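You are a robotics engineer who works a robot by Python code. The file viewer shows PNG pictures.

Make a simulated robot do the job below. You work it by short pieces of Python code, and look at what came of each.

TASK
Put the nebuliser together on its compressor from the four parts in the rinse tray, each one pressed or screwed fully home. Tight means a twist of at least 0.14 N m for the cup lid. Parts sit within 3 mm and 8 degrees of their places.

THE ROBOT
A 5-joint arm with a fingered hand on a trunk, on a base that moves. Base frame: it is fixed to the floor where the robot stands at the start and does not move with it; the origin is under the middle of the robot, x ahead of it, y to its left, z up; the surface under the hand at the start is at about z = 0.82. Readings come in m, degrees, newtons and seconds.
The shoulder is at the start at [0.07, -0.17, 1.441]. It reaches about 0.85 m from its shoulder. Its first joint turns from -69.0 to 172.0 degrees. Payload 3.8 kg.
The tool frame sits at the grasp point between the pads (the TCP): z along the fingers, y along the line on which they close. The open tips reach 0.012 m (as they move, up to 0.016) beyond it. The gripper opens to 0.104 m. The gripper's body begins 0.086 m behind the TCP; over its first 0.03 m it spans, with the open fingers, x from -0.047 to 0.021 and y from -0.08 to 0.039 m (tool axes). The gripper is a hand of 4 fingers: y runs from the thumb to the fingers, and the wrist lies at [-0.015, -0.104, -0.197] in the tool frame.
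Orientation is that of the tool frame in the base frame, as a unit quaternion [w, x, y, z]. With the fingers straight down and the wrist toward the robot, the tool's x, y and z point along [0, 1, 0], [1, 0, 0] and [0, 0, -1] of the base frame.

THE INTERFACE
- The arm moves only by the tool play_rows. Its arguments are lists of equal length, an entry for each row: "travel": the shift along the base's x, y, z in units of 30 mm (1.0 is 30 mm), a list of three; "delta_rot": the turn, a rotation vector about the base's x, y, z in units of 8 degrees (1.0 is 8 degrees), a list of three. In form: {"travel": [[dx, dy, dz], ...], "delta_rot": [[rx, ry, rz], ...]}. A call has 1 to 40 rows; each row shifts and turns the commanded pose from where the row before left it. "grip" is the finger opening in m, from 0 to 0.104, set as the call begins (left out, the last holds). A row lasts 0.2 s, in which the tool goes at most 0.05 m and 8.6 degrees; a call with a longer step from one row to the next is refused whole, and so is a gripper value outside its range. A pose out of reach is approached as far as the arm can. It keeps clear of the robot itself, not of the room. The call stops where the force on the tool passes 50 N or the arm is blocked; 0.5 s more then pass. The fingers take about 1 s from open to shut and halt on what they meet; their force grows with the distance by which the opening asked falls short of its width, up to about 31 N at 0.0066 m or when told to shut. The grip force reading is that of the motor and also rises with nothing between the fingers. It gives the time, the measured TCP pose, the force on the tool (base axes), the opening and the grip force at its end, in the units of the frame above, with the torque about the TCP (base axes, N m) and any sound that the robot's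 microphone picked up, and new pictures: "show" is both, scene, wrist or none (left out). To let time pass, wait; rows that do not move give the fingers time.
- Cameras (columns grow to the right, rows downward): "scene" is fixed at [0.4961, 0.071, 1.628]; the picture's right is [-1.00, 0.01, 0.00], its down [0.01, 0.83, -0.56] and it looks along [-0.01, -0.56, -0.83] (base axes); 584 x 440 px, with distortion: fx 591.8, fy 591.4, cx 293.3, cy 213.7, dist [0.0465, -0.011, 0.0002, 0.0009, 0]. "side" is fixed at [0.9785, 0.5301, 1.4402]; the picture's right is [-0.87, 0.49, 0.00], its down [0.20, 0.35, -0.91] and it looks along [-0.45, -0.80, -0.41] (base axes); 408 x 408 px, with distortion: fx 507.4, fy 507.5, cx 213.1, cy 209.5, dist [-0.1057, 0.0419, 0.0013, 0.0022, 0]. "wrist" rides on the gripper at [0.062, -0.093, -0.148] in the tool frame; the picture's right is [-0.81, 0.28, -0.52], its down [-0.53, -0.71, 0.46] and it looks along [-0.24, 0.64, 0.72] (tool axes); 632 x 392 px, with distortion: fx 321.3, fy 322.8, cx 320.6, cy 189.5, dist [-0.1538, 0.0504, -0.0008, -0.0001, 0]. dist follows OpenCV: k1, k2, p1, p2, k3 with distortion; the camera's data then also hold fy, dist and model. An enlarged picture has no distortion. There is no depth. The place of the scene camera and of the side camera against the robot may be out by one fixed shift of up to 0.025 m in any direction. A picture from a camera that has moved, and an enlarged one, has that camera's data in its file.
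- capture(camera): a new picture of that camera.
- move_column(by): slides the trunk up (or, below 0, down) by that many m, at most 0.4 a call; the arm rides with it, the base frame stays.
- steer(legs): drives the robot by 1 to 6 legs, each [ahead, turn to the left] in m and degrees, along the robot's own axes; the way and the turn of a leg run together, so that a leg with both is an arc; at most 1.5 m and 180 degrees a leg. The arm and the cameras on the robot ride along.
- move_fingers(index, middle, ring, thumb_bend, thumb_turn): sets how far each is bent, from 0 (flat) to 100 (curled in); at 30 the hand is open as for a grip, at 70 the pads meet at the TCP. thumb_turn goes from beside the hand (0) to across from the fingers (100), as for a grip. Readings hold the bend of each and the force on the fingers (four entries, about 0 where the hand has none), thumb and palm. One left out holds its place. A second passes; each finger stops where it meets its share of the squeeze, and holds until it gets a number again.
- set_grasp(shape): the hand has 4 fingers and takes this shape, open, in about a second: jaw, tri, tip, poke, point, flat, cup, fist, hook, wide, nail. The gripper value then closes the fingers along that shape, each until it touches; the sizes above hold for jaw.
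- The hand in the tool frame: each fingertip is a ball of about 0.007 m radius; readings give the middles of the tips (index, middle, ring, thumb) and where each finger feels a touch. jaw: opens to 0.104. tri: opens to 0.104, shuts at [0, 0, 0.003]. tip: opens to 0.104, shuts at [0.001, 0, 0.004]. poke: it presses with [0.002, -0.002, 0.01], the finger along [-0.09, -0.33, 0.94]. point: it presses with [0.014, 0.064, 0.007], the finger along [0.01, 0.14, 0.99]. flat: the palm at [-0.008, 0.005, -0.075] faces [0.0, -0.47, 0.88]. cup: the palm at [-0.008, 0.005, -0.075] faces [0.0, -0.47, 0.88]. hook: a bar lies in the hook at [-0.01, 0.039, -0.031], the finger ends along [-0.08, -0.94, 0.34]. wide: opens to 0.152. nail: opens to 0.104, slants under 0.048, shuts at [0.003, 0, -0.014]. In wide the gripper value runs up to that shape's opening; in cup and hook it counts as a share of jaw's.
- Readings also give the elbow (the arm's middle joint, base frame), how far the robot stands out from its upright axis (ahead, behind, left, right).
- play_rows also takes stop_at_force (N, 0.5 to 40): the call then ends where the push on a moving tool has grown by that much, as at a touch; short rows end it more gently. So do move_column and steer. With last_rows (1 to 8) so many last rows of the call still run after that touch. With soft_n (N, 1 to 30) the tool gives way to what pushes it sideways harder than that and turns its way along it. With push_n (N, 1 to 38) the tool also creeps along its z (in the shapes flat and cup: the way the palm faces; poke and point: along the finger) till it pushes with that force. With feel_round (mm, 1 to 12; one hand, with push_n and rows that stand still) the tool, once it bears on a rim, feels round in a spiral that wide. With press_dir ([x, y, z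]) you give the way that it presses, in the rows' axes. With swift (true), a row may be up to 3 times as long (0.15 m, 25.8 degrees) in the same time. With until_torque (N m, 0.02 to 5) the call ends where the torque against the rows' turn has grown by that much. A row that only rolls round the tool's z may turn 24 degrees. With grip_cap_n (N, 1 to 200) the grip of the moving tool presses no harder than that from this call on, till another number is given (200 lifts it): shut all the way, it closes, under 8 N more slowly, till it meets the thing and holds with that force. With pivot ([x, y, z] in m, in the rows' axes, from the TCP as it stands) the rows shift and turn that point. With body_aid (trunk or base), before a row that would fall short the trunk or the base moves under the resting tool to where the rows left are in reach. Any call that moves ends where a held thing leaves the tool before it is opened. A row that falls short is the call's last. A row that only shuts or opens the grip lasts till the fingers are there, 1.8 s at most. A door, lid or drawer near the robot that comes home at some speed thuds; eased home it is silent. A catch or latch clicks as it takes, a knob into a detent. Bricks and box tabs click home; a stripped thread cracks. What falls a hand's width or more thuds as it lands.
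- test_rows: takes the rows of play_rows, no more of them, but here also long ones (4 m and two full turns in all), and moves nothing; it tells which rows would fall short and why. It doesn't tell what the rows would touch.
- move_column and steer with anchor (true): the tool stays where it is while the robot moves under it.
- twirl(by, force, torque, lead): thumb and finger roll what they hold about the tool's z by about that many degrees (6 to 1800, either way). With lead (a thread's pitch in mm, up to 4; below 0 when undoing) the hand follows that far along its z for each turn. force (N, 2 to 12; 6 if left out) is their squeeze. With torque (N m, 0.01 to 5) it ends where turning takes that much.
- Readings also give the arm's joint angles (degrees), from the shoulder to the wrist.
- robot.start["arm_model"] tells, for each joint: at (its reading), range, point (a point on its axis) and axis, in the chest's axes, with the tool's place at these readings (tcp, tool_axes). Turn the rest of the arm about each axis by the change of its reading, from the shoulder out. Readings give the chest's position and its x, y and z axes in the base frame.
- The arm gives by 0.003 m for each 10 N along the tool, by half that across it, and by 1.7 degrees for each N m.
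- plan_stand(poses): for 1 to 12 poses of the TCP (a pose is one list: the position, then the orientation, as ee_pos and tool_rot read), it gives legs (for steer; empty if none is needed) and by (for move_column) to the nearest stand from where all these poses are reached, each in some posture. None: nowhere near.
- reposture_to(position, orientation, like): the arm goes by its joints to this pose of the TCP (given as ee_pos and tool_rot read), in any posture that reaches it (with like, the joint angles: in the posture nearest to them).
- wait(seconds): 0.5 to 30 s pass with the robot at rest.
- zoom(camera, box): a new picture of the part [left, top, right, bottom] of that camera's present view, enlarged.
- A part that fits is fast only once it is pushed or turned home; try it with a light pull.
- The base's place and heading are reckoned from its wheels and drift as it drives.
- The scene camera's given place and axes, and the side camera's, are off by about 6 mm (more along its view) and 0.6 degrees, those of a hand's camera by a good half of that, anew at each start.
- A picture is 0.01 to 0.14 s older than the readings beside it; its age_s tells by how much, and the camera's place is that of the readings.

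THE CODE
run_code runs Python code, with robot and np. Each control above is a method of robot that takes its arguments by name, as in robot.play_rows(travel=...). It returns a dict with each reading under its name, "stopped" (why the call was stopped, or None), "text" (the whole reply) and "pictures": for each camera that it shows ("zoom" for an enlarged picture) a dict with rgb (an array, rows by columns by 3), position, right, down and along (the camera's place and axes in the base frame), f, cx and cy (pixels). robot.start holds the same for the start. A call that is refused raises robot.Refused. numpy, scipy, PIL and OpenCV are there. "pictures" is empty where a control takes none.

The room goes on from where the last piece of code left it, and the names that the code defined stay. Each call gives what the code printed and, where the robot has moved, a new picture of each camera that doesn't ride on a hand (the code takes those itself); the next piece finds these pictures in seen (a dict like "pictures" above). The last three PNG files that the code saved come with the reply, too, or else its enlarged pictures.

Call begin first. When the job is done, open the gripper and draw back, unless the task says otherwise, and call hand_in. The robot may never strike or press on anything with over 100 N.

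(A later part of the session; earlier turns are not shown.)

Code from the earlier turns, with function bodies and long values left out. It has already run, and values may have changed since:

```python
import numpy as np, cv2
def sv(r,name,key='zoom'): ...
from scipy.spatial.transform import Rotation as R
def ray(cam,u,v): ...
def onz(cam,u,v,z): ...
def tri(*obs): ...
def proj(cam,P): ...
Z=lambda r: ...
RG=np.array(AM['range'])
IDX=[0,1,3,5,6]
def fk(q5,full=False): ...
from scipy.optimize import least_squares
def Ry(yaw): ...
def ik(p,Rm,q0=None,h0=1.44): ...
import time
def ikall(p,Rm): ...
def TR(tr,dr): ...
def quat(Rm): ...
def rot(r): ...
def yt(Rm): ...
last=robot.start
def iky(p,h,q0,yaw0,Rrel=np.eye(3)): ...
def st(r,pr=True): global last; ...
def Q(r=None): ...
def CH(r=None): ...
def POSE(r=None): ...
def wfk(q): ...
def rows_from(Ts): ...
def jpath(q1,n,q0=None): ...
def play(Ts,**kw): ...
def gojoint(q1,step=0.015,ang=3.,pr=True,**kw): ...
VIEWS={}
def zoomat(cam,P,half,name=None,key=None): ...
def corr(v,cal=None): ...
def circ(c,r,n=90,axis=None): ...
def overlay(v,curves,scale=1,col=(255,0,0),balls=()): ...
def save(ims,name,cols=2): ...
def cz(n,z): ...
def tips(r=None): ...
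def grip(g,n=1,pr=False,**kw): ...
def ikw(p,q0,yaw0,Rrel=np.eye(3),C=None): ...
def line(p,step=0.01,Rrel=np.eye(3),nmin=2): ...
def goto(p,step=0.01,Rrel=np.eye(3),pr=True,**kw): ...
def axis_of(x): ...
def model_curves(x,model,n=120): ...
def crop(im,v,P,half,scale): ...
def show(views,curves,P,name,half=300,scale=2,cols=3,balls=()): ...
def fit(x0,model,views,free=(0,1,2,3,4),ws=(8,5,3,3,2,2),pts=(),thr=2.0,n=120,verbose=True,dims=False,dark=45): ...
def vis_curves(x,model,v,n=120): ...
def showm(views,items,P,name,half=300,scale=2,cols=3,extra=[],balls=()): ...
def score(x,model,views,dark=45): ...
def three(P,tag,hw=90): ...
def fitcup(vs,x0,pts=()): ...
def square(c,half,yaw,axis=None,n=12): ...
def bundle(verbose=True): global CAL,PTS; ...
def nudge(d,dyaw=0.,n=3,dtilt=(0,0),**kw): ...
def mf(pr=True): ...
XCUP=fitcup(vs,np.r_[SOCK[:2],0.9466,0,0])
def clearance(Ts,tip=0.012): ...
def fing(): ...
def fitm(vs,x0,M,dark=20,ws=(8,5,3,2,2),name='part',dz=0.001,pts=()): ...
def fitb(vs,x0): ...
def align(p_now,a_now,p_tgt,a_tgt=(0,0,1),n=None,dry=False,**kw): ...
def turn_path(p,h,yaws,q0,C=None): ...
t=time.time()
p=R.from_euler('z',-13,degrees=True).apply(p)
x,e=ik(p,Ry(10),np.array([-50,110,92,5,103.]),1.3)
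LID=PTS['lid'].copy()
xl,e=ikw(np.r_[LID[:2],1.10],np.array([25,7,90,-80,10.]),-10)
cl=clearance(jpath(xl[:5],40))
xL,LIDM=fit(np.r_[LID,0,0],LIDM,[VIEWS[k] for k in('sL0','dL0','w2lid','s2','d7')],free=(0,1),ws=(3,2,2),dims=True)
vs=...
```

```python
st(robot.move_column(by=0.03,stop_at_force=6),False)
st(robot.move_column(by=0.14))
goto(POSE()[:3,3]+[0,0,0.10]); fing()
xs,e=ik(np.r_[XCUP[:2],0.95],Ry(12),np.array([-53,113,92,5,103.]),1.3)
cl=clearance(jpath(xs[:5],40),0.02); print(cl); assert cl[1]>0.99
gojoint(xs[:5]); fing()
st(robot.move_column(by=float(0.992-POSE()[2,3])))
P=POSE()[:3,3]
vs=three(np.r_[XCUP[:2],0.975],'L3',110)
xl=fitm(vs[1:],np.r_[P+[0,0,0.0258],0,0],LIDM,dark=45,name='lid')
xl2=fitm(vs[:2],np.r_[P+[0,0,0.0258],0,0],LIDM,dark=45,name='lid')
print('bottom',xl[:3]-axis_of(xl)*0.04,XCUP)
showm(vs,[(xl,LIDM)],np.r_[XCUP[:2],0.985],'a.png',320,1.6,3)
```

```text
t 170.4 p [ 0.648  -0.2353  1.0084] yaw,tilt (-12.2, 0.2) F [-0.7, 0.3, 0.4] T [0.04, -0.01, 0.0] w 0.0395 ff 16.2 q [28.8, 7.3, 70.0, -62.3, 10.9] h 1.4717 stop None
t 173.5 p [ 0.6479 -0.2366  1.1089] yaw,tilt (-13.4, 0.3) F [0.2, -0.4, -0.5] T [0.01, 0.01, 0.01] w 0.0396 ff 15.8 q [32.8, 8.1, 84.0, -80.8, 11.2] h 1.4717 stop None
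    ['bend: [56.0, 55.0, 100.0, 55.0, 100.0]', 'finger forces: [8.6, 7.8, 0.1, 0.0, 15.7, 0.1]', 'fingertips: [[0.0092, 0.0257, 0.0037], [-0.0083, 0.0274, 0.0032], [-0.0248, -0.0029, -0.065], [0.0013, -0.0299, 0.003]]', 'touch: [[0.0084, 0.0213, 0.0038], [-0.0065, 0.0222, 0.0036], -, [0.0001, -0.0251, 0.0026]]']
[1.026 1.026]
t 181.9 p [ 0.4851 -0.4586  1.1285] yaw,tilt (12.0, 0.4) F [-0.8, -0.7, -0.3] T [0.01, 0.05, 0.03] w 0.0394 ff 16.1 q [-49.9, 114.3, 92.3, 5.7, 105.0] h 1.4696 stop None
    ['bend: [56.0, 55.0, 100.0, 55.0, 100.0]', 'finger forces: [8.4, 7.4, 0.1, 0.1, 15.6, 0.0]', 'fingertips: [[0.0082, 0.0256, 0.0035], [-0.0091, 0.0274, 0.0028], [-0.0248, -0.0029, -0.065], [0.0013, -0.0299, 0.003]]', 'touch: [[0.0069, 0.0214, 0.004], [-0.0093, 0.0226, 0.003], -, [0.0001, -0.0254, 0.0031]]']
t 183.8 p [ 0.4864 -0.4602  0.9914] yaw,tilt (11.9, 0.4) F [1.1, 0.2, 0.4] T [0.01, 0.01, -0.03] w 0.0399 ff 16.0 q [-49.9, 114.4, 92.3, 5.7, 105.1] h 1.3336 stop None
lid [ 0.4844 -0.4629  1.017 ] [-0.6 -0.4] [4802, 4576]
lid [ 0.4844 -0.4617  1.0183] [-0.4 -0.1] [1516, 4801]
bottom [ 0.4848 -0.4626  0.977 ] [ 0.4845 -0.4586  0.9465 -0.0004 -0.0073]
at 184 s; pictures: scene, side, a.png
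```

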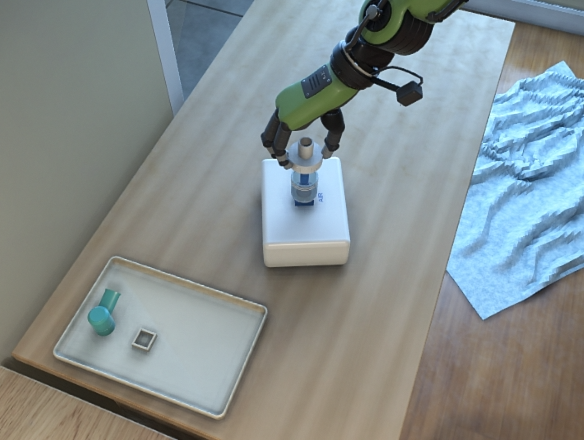

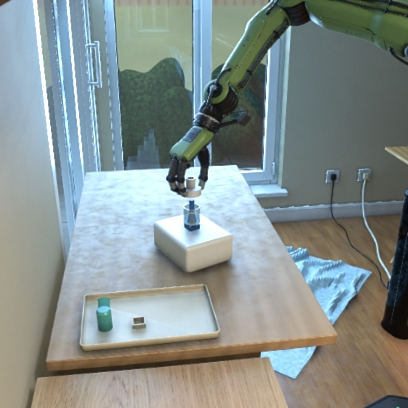

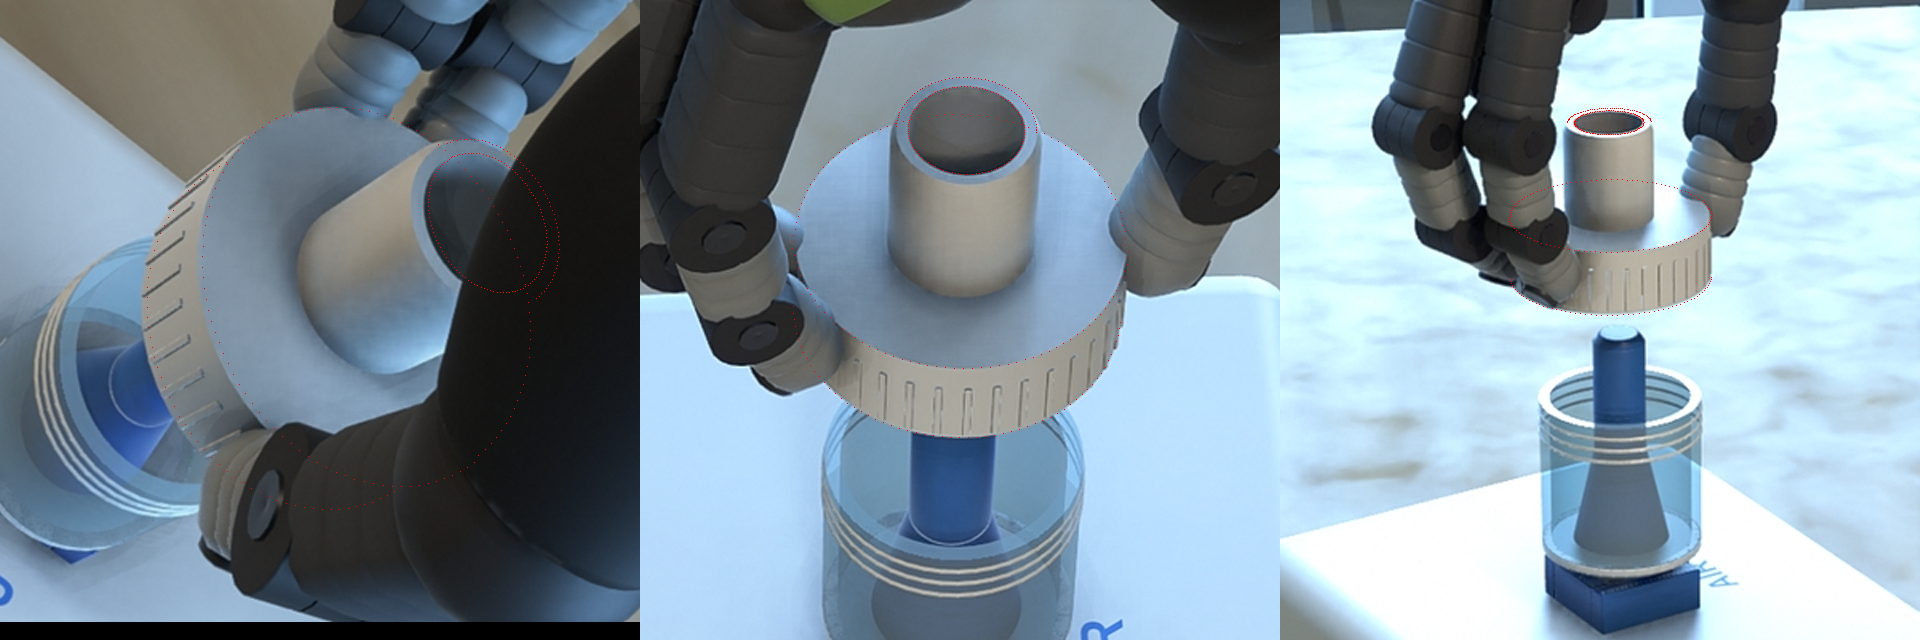

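```python
x_=(xl*2+xl2)/3; bot=x_[:3]-axis_of(x_)*0.04
align(bot,axis_of(x_),np.r_[XCUP[:2],bot[2]],axis_of(XCUP)*0.5+np.array([0,0,.5]))
st(robot.move_column(by=-0.023,stop_at_force=3))
P=POSE()[:3,3]
vs=three(np.r_[XCUP[:2],0.96],'L4',110)
xl=fitm(vs[1:],np.r_[XCUP[:2],P[2]+0.0258,0,0],LIDM,dark=45,name='lid')
print('bottom',xl[:3]-axis_of(xl)*0.04,XCUP)
showm(vs,[(xl,LIDM)],np.r_[XCUP[:2],0.96],'a.png',320,1.7,3)
```

```text
align dq [-0.3  0.7  0.1  0.5 -0.2] dTCP [-0.0002  0.0038 -0.    ] yt (13.0, 0.2) res 1e-05
t 184.5 p [ 0.4845 -0.4549  0.9926] yaw,tilt (13.0, 0.2) F [0.3, -0.1, 0.1] T [-0.02, -0.05, -0.05] w 0.0399 ff 16.2 q [-50.1, 114.9, 92.5, 6.2, 104.8] h 1.3336 stop None
t 186.4 p [ 0.4849 -0.455   0.9698] yaw,tilt (13.0, 0.1) F [0.0, 0.4, 0.1] T [0.0, -0.02, -0.01] w 0.0399 ff 16.0 q [-50.2, 114.9, 92.6, 6.1, 104.8] h 1.3122 stop None
lid [ 0.4838 -0.4587  0.9945] [ 0.2 -0.4] [4789, 4522]
bottom [ 0.4837 -0.4585  0.9545] [ 0.4845 -0.4586  0.9465 -0.0004 -0.0073]
at 186 s; pictures: scene, side, a.png
```

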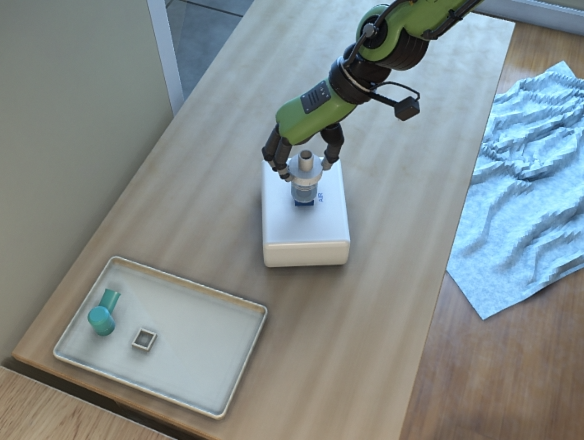

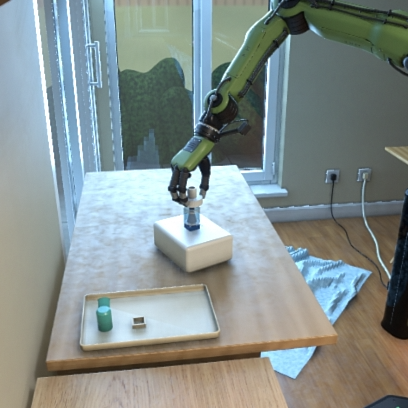

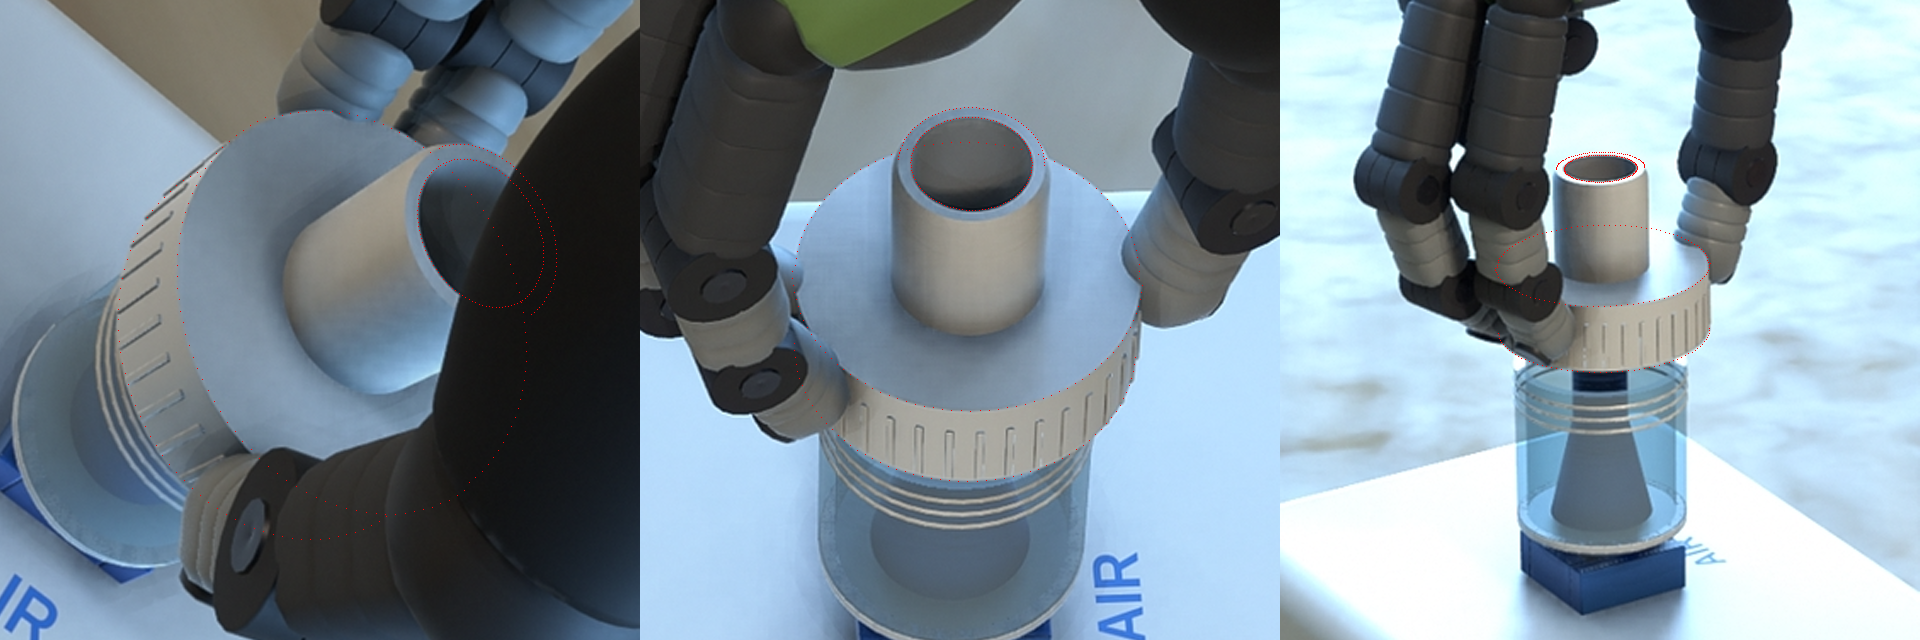

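```python
bot=xl[:3]-axis_of(xl)*0.04
align(bot,[0,0,1],bot+[0.0006,0,0])
st(robot.move_column(by=-0.025,stop_at_force=4)); mf(); fing()
P=POSE()[:3,3]
vs=three(np.r_[XCUP[:2],0.95],'L5',110)
xl=fitm(vs[1:],np.r_[XCUP[:2],P[2]+0.025,0,0],LIDM,dark=45,name='lid')
print('bottom',xl[:3]-axis_of(xl)*0.04,XCUP)
showm(vs,[(xl,LIDM)],np.r_[XCUP[:2],0.95],'a.png',320,1.7,3)
```

```text
align dq [-0.1  0.1  0.1 -0.4  0.5] dTCP [0.0006 0.     0.    ] yt (12.5, 0.2) res 0.0
t 187.2 p [ 0.4847 -0.4552  0.969 ] yaw,tilt (12.5, 0.3) F [-0.1, -1.1, -0.6] T [-0.02, -0.02, 0.01] w 0.0399 ff 15.7 q [-50.2, 115.1, 92.6, 5.7, 105.4] h 1.3109 stop None
t 189.0 p [ 0.4857 -0.4548  0.9541] yaw,tilt (12.5, 0.3) F [0.2, -0.2, -0.2] T [-0.01, -0.02, -0.01] w 0.0399 ff 16.2 q [-50.2, 115.2, 92.6, 5.9, 105.5] h 1.2956 stop the force on the tool changed by as much as was asked; the commanded pose is now the measured one
   meanF [-0.69, -0.1, 1.15] T [-0.01, -0.02, 0.0] p [ 0.4858 -0.4549  0.954 ] yt (12.5, 0.3) h 1.2956 w 0.0399
    ['bend: [56.0, 55.0, 100.0, 55.0, 100.0]', 'finger forces: [7.8, 7.7, 0.1, 0.1, 16.2, 0.0]', 'fingertips: [[0.0078, 0.0257, 0.0044], [-0.0091, 0.0274, 0.0028], [-0.0248, -0.0029, -0.065], [-0.0002, -0.0301, 0.0025]]', 'touch: [[0.0064, 0.0211, 0.0034], [-0.0084, 0.0223, 0.0023], -, [-0.0007, -0.0246, 0.0027]]']
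lid [ 0.4846 -0.4588  0.979 ] [-0.1 -0.2] [4488, 4565]
bottom [ 0.4846 -0.4587  0.939 ] [ 0.4845 -0.4586  0.9465 -0.0004 -0.0073]
at 189 s; pictures: scene, side, a.png
```

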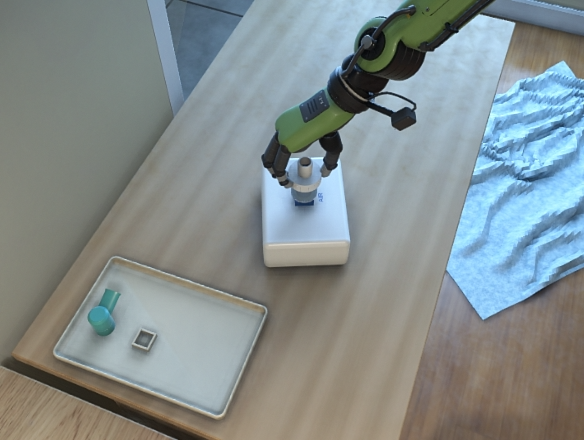

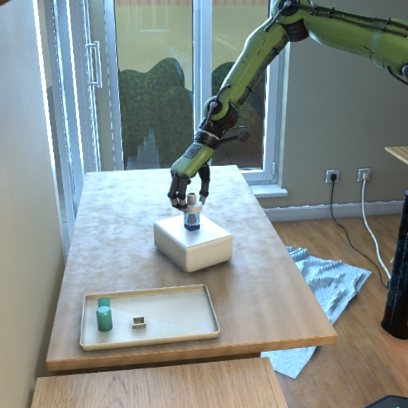

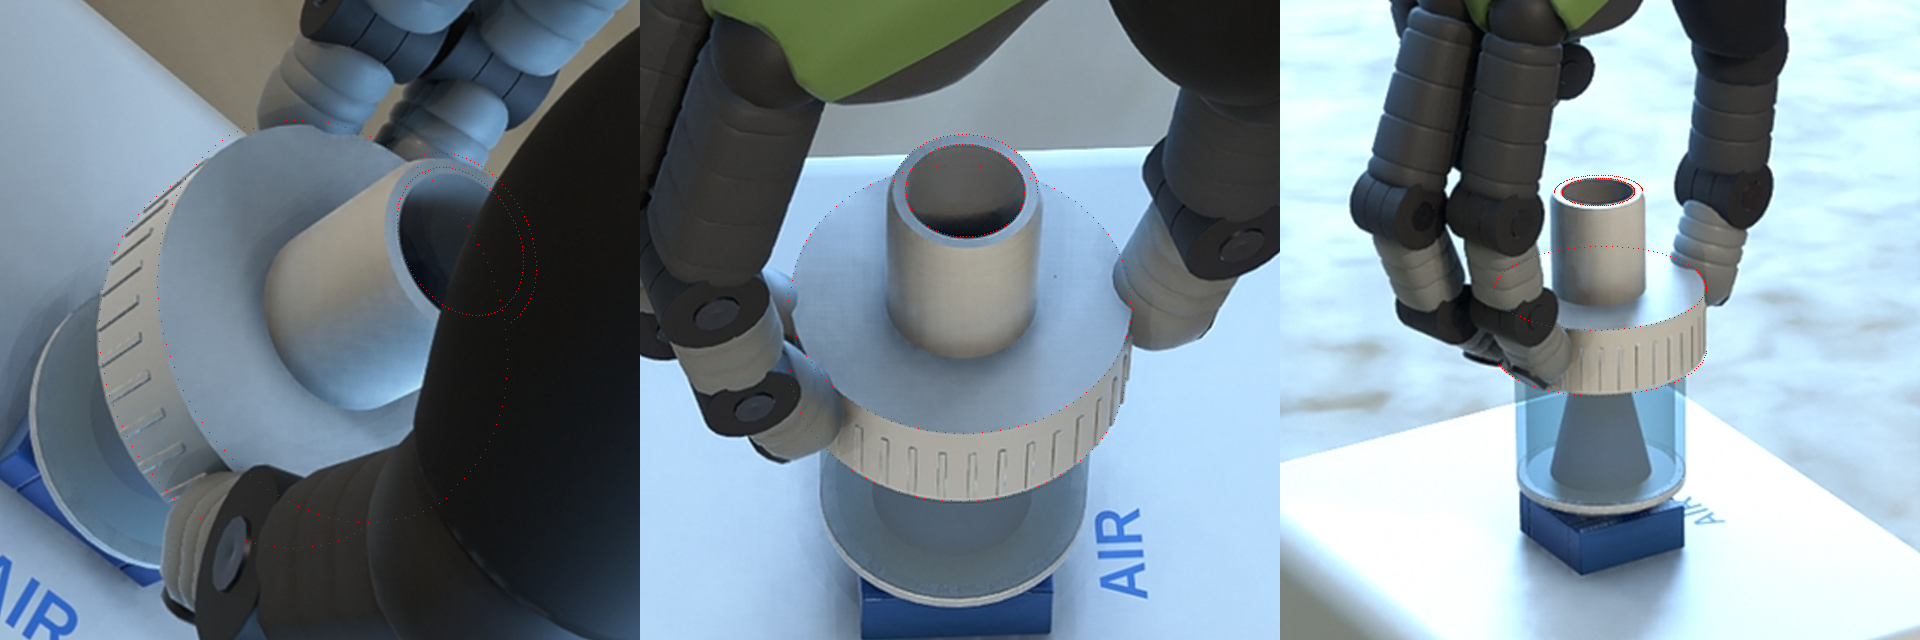

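```python
def lidpose(tag,z0,show_=None):
    vs=[zoomat('scene',np.r_[XCUP[:2],0.95],49,key='s'+tag),zoomat('side',np.r_[XCUP[:2],0.95],34,key='d'+tag)]
    x=fit(np.r_[XCUP[:2],z0,0,0],LIDM,vs,ws=(8,5,3,2,2),n=80)
    if show_: showm(vs,[(x,LIDM)],np.r_[XCUP[:2],0.95],show_,330,2,2)
    return x
for i in range(8):
    nudge([0,0,-0.0015],n=2)
    r=st(robot.move_column(by=0.0015),False); F=mf()
    if np.abs(F).max()>12: break
xl=lidpose('L6',0.979,'a.png')
```

```text
nudge [ 0.      0.     -0.0015] dyaw -1.23
t 190.0 p [ 0.4858 -0.4545  0.9538] yaw,tilt (11.4, 0.2) F [-0.8, -0.7, 2.8] T [-0.02, 0.0, 0.03] w 0.0399 ff 16.3 q [-50.2, 115.2, 93.0, 4.8, 106.3] h 1.2957 stop None
   meanF [-2.46, -1.68, 2.42] T [0.0, 0.03, 0.03] p [ 0.486  -0.4546  0.9539] yt (11.4, 0.3) h 1.2956 w 0.0397
nudge [ 0.      0.     -0.0015] dyaw -1.22
t 191.7 p [ 0.4858 -0.455   0.9538] yaw,tilt (10.1, 0.2) F [-0.8, -1.1, 3.7] T [-0.02, 0.01, 0.05] w 0.0397 ff 16.0 q [-50.4, 115.1, 93.6, 3.2, 107.2] h 1.2968 stop None
   meanF [-0.82, -2.02, 2.45] T [0.01, -0.01, -0.02] p [ 0.4858 -0.455   0.9539] yt (10.1, 0.1) h 1.2967 w 0.0397
nudge [ 0.      0.     -0.0015] dyaw -1.23
t 193.4 p [ 0.4857 -0.4549  0.9536] yaw,tilt (8.9, 0.2) F [0.4, -2.2, 3.9] T [-0.01, -0.03, 0.04] w 0.0397 ff 16.2 q [-50.8, 115.4, 93.8, 2.2, 108.5] h 1.2992 stop None
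   meanF [-0.38, -2.71, 3.05] T [0.0, -0.05, 0.04] p [ 0.4858 -0.4548  0.9538] yt (8.9, 0.2) h 1.2991 w 0.0397
nudge [ 0.      0.     -0.0015] dyaw -1.27
t 195.2 p [ 0.486  -0.4553  0.9537] yaw,tilt (7.7, 0.2) F [0.6, -2.5, 5.9] T [-0.01, -0.02, 0.04] w 0.0393 ff 16.4 q [-50.9, 115.4, 94.2, 1.1, 109.5] h 1.2997 stop None
   meanF [1.96, -1.51, 2.67] T [-0.03, -0.09, 0.04] p [ 0.4857 -0.4556  0.9541] yt (7.7, 0.1) h 1.3002 w 0.0393
nudge [ 0.      0.     -0.0015] dyaw -1.29
t 196.7 p [ 0.486  -0.4553  0.9538] yaw,tilt (6.5, 0.3) F [0.7, -2.6, 5.0] T [-0.01, 0.0, 0.01] w 0.0393 ff 15.1 q [-51.0, 115.4, 94.8, -0.4, 110.5] h 1.3014 stop None
   meanF [1.38, -1.42, 2.37] T [0.02, -0.03, 0.06] p [ 0.4857 -0.4554  0.9541] yt (6.5, 0.3) h 1.3019 w 0.0393
nudge [ 0.      0.     -0.0015] dyaw -1.31
t 198.4 p [ 0.4858 -0.4555  0.9538] yaw,tilt (4.9, 0.2) F [2.7, -0.3, 4.8] T [0.04, -0.06, 0.01] w 0.0393 ff 15.8 q [-51.5, 115.7, 95.1, -1.6, 111.9] h 1.3045 stop None
   meanF [0.54, -0.73, 2.15] T [0.0, -0.09, 0.03] p [ 0.486  -0.4556  0.9541] yt (4.9, 0.3) h 1.3045 w 0.0393
nudge [ 0.      0.     -0.0015] dyaw -1.29
t 200.3 p [ 0.486  -0.4558  0.9538] yaw,tilt (3.7, 0.2) F [1.1, -0.2, 4.2] T [0.01, -0.07, 0.04] w 0.0397 ff 15.5 q [-52.1, 116.1, 95.2, -2.5, 113.2] h 1.3047 stop None
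   meanF [0.74, -1.2, 1.73] T [0.0, -0.07, 0.0] p [ 0.486  -0.4557  0.9541] yt (3.7, 0.3) h 1.3045 w 0.0396
nudge [ 0.      0.     -0.0015] dyaw -1.29
t 201.8 p [ 0.4862 -0.4556  0.9538] yaw,tilt (2.6, 0.4) F [-0.6, -1.0, 3.1] T [0.01, -0.02, 0.03] w 0.0396 ff 15.4 q [-52.1, 116.3, 95.7, -3.8, 114.4] h 1.3052 stop None
   meanF [0.09, 0.05, 2.12] T [-0.01, 0.02, 0.02] p [ 0.4863 -0.4547  0.9535] yt (2.6, 0.4) h 1.3051 w 0.0399
fit [ 0.4845 -0.4588  0.9789] tilt deg [-0.11 -0.09] n 363 med 0.26
at 203 s; pictures: scene, side, a.png
```

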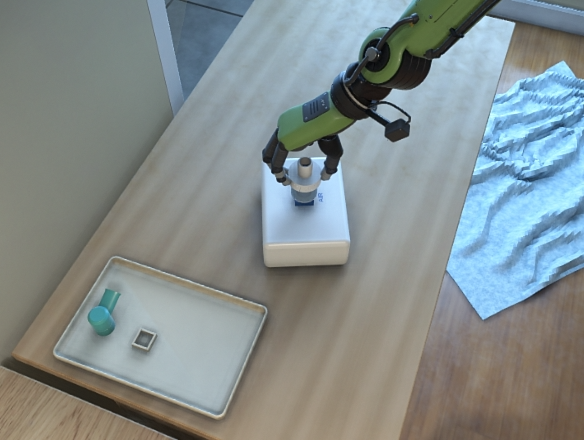

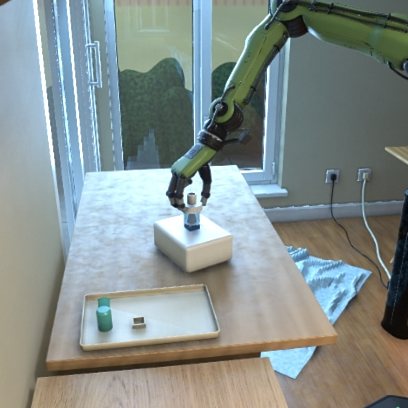

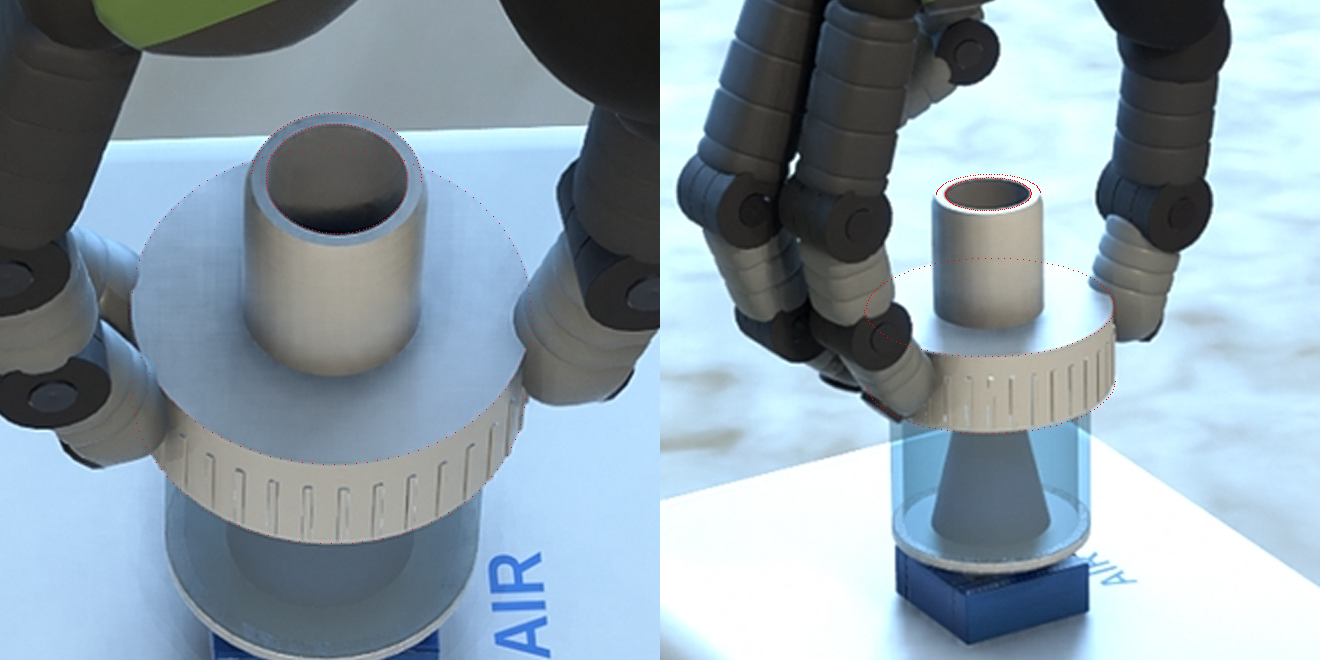

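```python
def step_turn(dz=0.002,Fz=2.5,pr=True):
    q=Q(); T=wfk(q); y0=yt(T[:3,:3])[0]
    x0,_=ikw(T[:3,3],q,y0); x1,e=ikw(T[:3,3]+[0,0,-dz],x0[:5],x0[5]); dy=x1[5]-x0[5]
    assert e<1e-3
    r=st(robot.play_rows(travel=[[0,0,-dz/0.03/2]]*2,delta_rot=[[0,0,dy/16]]*2),False); T1=r['wrist_torque'][2]; F1=r['wrist_force']
    r=st(robot.move_column(by=float(dz+np.clip((step_turn.F-Fz)*0.00012,-0.0006,0.0006))),False); T2=r['wrist_torque'][2]
    F=mf(False); step_turn.F=F[2]
    if pr: print('yaw',yt(rot(last)),'F',F,'Tz',T1,T2,last['wrist_torque'][2],'p',np.array(last['ee_pos']),'q1',Q()[0])
    return F,(T1+T2+last['wrist_torque'][2])/3
step_turn.F=2.1
for i in range(7):
    F,Tz=step_turn()
    if np.abs(F).max()>12 or Tz>0.15: break
xl=lidpose('L7',0.979)
for i in range(4):
    st(robot.move_column(by=0.0015),False); F=mf()
    if F[2]<-2: break
xl=lidpose('L8',0.979,'a.png')
```

```text
yaw (0.8, 0.2) F [ 1.09 -0.25  3.25] Tz 0.01 0.05 -0.03 p [ 0.4858 -0.4545  0.9534] q1 -52.6
yaw (-0.8, 0.1) F [ 2.19  0.11 -0.72] Tz 0.01 0.03 -0.03 p [ 0.4851 -0.4559  0.9544] q1 -53.1
yaw (-2.6, 0.2) F [ 2.5  -0.75  1.51] Tz 0.04 0.04 0.05 p [ 0.485  -0.456   0.9544] q1 -53.9
yaw (-4.0, 0.2) F [ 1.73 -1.    5.21] Tz 0.02 0.06 0.06 p [ 0.4862 -0.4553  0.9528] q1 -54.3
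yaw (-5.7, 0.1) F [ 2.42 -0.63  2.27] Tz 0.01 0.01 0.05 p [ 0.4862 -0.4555  0.953 ] q1 -55.2
yaw (-6.9, 0.2) F [ 1.82 -0.23  3.43] Tz 0.06 0.02 0.04 p [ 0.4863 -0.4556  0.9529] q1 -55.3
yaw (-8.8, 0.3) F [ 1.99 -0.29  2.69] Tz 0.05 0.01 -0.01 p [ 0.4863 -0.4554  0.9527] q1 -55.9
fit [ 0.4844 -0.4587  0.9789] tilt deg [-0.17 -0.02] n 372 med 0.26
   meanF [4.0, 0.03, -1.18] T [0.0, -0.12, 0.02] p [ 0.4858 -0.4555  0.9532] yt (-8.6, 0.0) h 1.3223 w 0.0398
   meanF [3.07, 0.33, -3.56] T [0.0, -0.03, 0.04] p [ 0.4851 -0.4544  0.9539] yt (-8.6, 0.3) h 1.3223 w 0.0397
fit [ 0.4843 -0.4588  0.9789] tilt deg [-0.26 -0.14] n 371 med 0.26
at 217 s; pictures: scene, side, a.png
```

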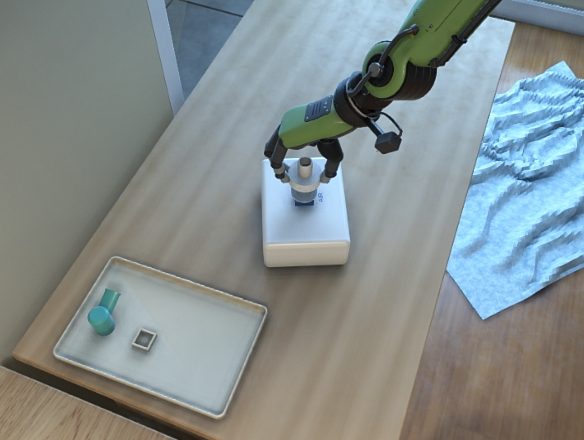

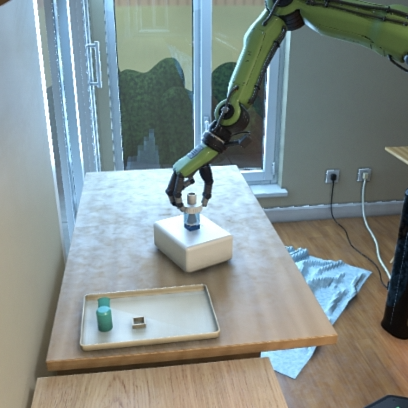

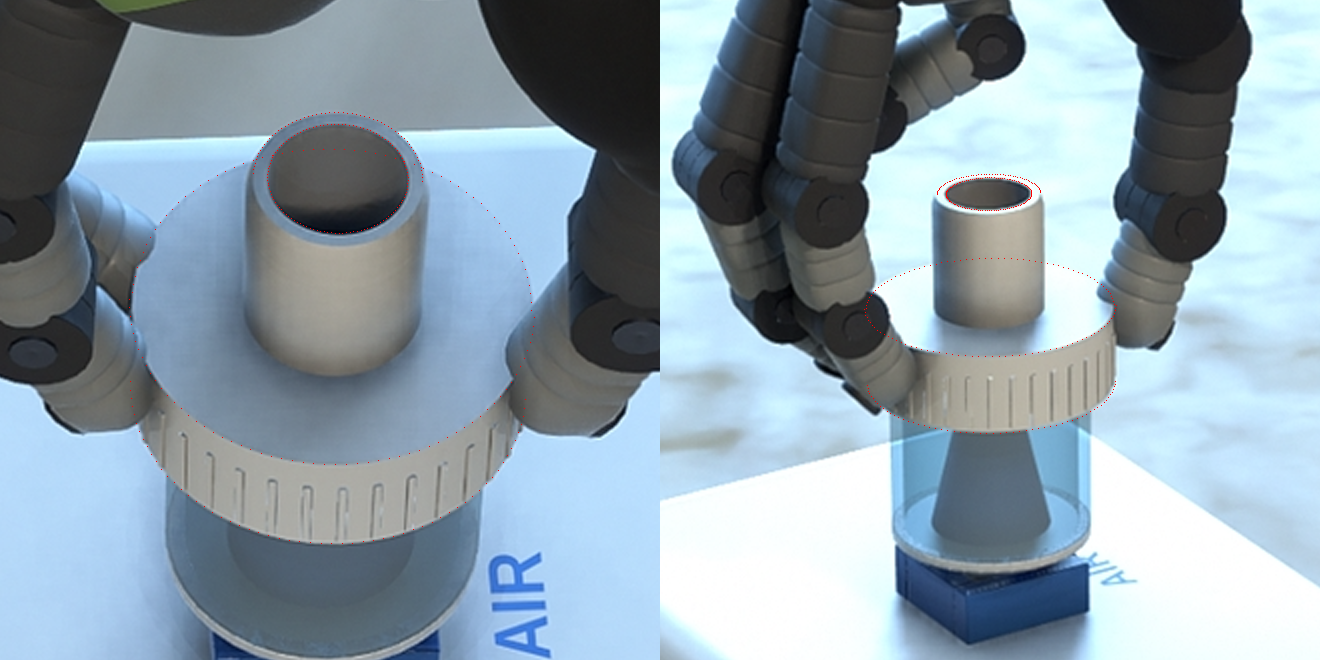

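```python
st(robot.move_column(by=-0.0015),False)
grip(0.064,pr=True,grip_cap_n=200)
st(robot.move_column(by=0.045))
AX_=np.array([0.4845,-0.4587])
goto(np.r_[AX_,POSE()[2,3]+0.02],step=0.002)
st(robot.set_grasp(shape='tip'),False); grip(0.036); fing()
st(robot.move_column(by=float(0.9715-POSE()[2,3]),stop_at_force=3))
vs=three(np.r_[XCUP[:2],0.965],'L9',110)
xl=lidpose('L10',0.979)
showm(vs,[(xl,LIDM)],np.r_[XCUP[:2],0.968],'a.png',320,1.7,3,balls=[(p,0.007) for p in tips()[[0,3]]])
print(tips())
```

```text
t 219.3 p [ 0.4838 -0.4555  0.9539] yaw,tilt (-8.6, 0.4) F [0.9, 0.2, -0.5] T [-0.02, -0.03, -0.01] w 0.0647 ff 0.0 q [-56.0, 119.2, 98.6, -14.3, 126.3] h 1.3227 stop None
t 220.5 p [ 0.4847 -0.4542  0.9988] yaw,tilt (-8.4, 0.5) F [-0.3, -0.1, 1.3] T [-0.01, 0.01, -0.03] w 0.0647 ff 0.0 q [-55.9, 119.2, 98.8, -14.5, 126.3] h 1.3664 stop None
t 223.2 p [ 0.4844 -0.4587  1.019 ] yaw,tilt (8.0, 0.2) F [-0.1, -0.7, 0.5] T [0.01, 0.06, -0.01] w 0.0647 ff 0.0 q [-51.2, 115.0, 93.6, 1.6, 108.7] h 1.3687 stop None
    ['bend: [56.0, 93.0, 95.0, 57.0, 100.0]', 'finger forces: [0.0, 0.1, 0.0, 0.0, 0.0, 0.0]', 'fingertips: [[0.0001, 0.0247, 0.0045], [-0.0091, -0.0044, -0.0474], [-0.0246, -0.0077, -0.056], [0.0001, -0.0259, 0.0027]]']
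t 229.6 p [ 0.4838 -0.4604  0.9717] yaw,tilt (8.0, 0.3) F [-0.7, 0.9, -0.1] T [-0.01, 0.0, -0.01] w 0.0363 ff 0.1 q [-51.3, 115.2, 93.5, 1.7, 108.9] h 1.3213 stop None
fit [ 0.4844 -0.4588  0.9788] tilt deg [-0.18 -0.14] n 384 med 0.26
[[ 0.5082 -0.4569  0.9671]
 [ 0.4809 -0.4699  1.0191]
 [ 0.4798 -0.4857  1.0278]
 [ 0.4581 -0.4639  0.9691]]
at 230 s; pictures: scene, side, a.png
```

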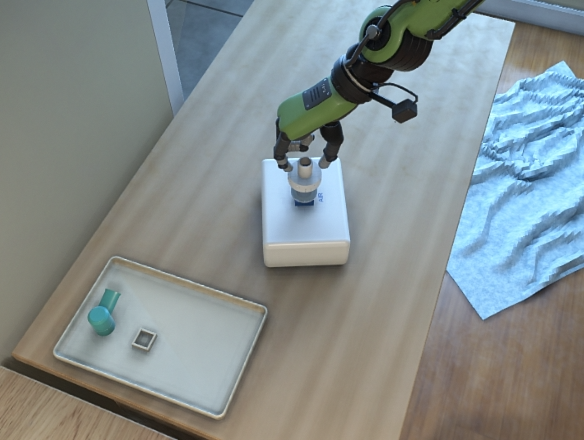

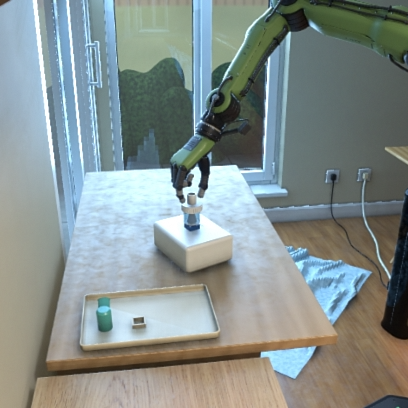

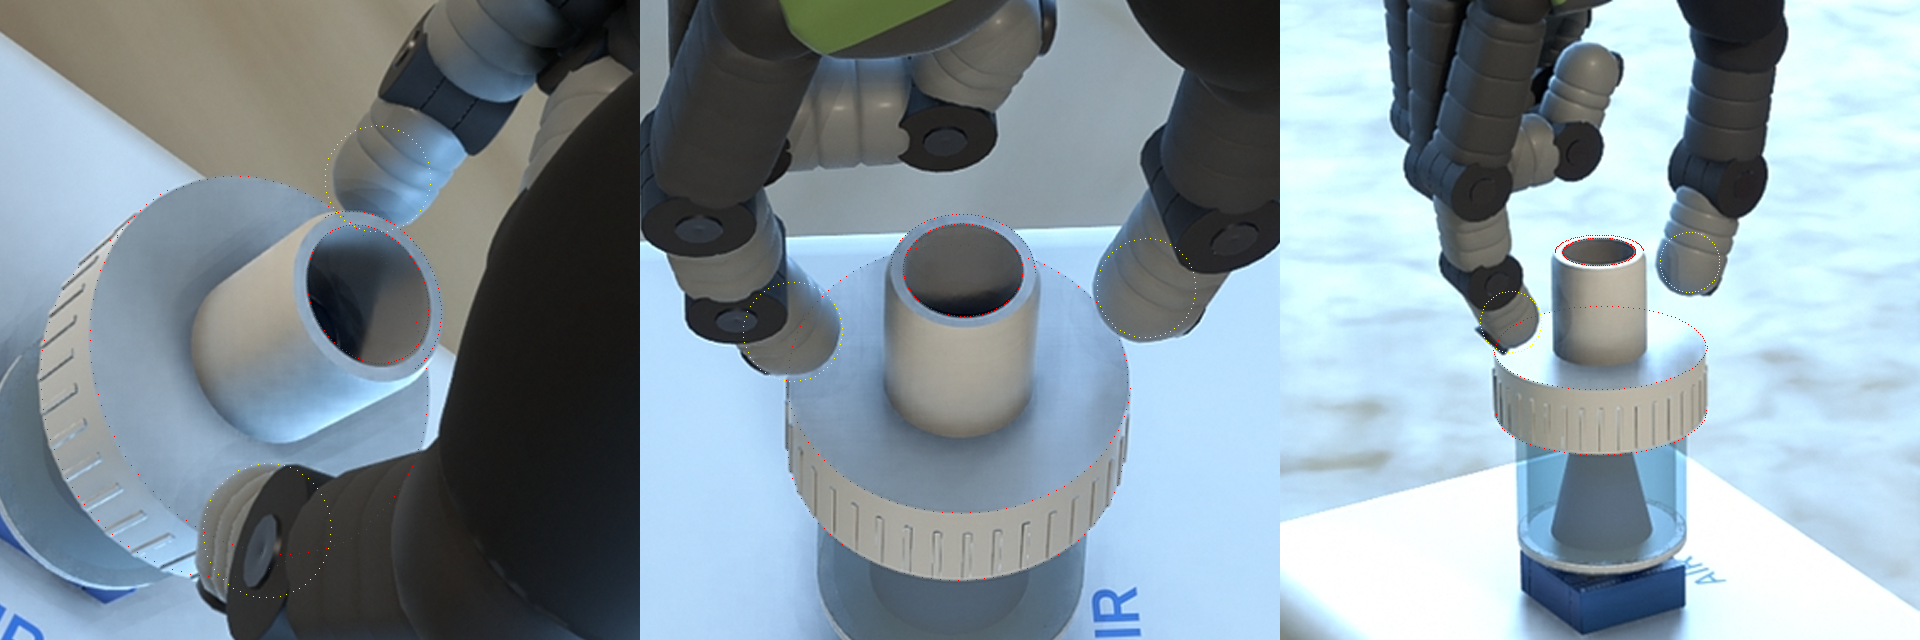

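```python
P=POSE()[:3,3]
align(P,[0,0,1],P+[0.001,0.001,0])
r=st(robot.twirl(by=90,force=7)); print(r['text'])
xl=lidpose('L11',0.9785,'a.png')
```

```text
align dq [-0.1  0.3  0.3 -0.8  0.9] dTCP [0.001 0.001 0.   ] yt (7.2, 0.3) res 0.0
t 230.2 p [ 0.4849 -0.4593  0.9716] yaw,tilt (7.4, 0.4) F [0.2, 0.7, 0.1] T [-0.02, 0.0, 0.0] w 0.0363 ff 0.0 q [-51.4, 115.5, 93.7, 1.1, 109.6] h 1.3214 stop None
t 239.5 p [ 0.4848 -0.4593  0.9715] yaw,tilt (7.4, 0.4) F [0.8, 0.1, 0.3] T [-0.04, 0.03, -0.03] w 0.0264 ff 0.1 q [-51.4, 115.5, 93.7, 1.1, 109.6] h 1.3214 stop None
time_s: 239.5
ee_pos: [0.4848, -0.4593, 0.9715]
tool_rot: [-0.001, 0.66, 0.751, -0.003]
wrist_force: [0.8, 0.1, 0.3]
mean force: [0.07, 0.05, 0.08]
wrist_torque: [-0.04, 0.03, -0.03]
gripper_width: 0.0264
finger_force: 0.1
shape: tip
bend: [60.0, 95.0, 97.0, 63.0, 100.0]
finger forces: [0.0, 0.1, 0.0, 0.0, 0.0, 0.0]
fingertips: [[0.0071, 0.019, 0.0043], [-0.0083, -0.0035, -0.0504], [-0.0243, -0.008, -0.0578], [-0.0058, -0.019, 0.0033]]
joint angles: [-51.4, 115.5, 0.0, 93.7, 0.0, 1.1, 109.6]
elbow: [0.2046, -0.4755, 1.3873]
trunk travel left (down, up): [-0.773, 0.167]
robot x, y, heading: [0.0005, 0.0026, -0.0]
stands out: [0.531, 0.272, 0.309, 0.558]
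chest position: [0.0003, -0.0009, 1.3214]
chest axes: [[1.0, 0.0, 0.0], [0.0, 1.0, 0.0003], [0.0, -0.0003, 1.0]]
fingers rolled: 90.0
strokes: 3
fit [ 0.4844 -0.4589  0.9778] tilt deg [-0.16 -0.27] n 385 med 0.25
at 240 s; pictures: scene, side, a.png
```

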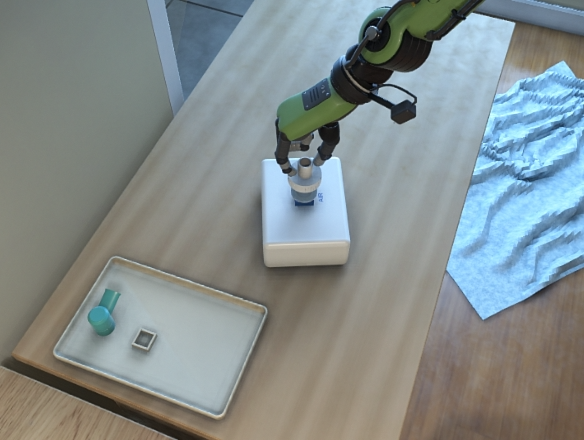

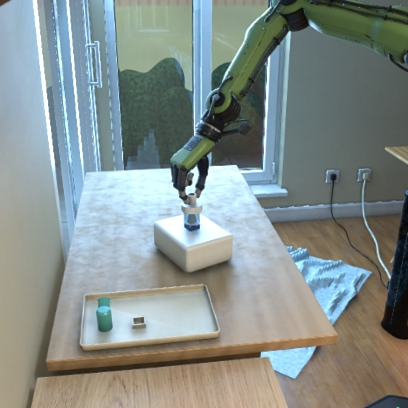

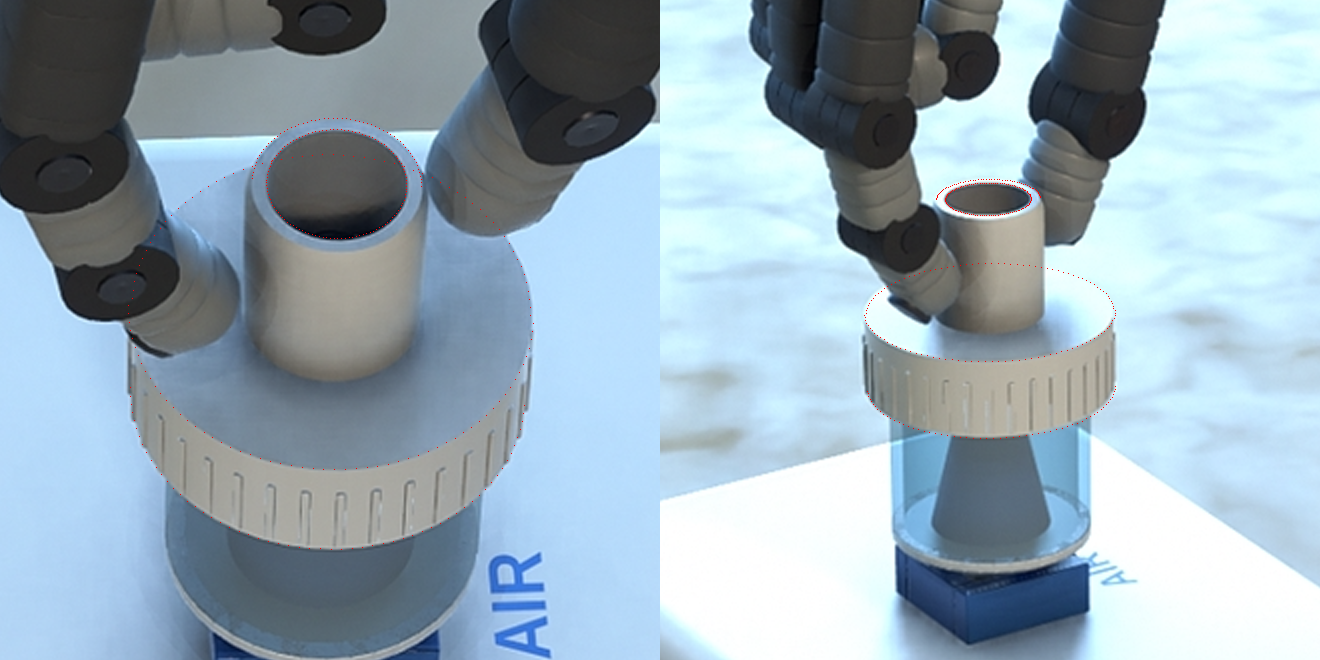

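```python
z=xl[2]
for i in range(5):
    r=st(robot.twirl(by=90,force=7),False); print(r['text'].split('\n')[-3:],r['stopped'],[l for l in r['text'].split('\n') if 'heard' in l])
    xl=lidpose('L12_%d'%i,z-0.0007,'a.png'); dz=z-xl[2]; z=xl[2]
    if dz<0.0004 or r['stopped'] or r.get('fingers rolled',90)<85: break
```

```text
['chest axes: [[1.0, -0.0001, 0.0], [0.0001, 1.0, 0.0003], [0.0, -0.0003, 1.0]]', 'fingers rolled: 90.0', 'strokes: 3'] None []
fit [ 0.4844 -0.4588  0.9769] tilt deg [-0.15 -0.07] n 390 med 0.26
['chest axes: [[1.0, 0.0, 0.0], [0.0, 1.0, 0.0003], [0.0, -0.0003, 1.0]]', 'fingers rolled: 89.0', 'strokes: 3'] None []
fit [ 0.4844 -0.4589  0.9758] tilt deg [-0.16 -0.34] n 383 med 0.25
['chest axes: [[1.0, 0.0, 0.0], [0.0, 1.0, 0.0003], [0.0, -0.0003, 1.0]]', 'fingers rolled: 92.0', 'strokes: 3'] None []
fit [ 0.4844 -0.4589  0.9748] tilt deg [-0.17 -0.2 ] n 394 med 0.25
   !! stopped: it turns too hard, or the strokes slip, at about 0.16 N m
['fingers rolled: 74.0', 'strokes: 3', 'stopped: it turns too hard, or the strokes slip, at about 0.16 N m'] it turns too hard, or the strokes slip, at about 0.16 N m []
fit [ 0.4844 -0.4589  0.9746] tilt deg [-0.18 -0.31] n 380 med 0.25
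at 276 s; pictures: scene, side, a.png
```

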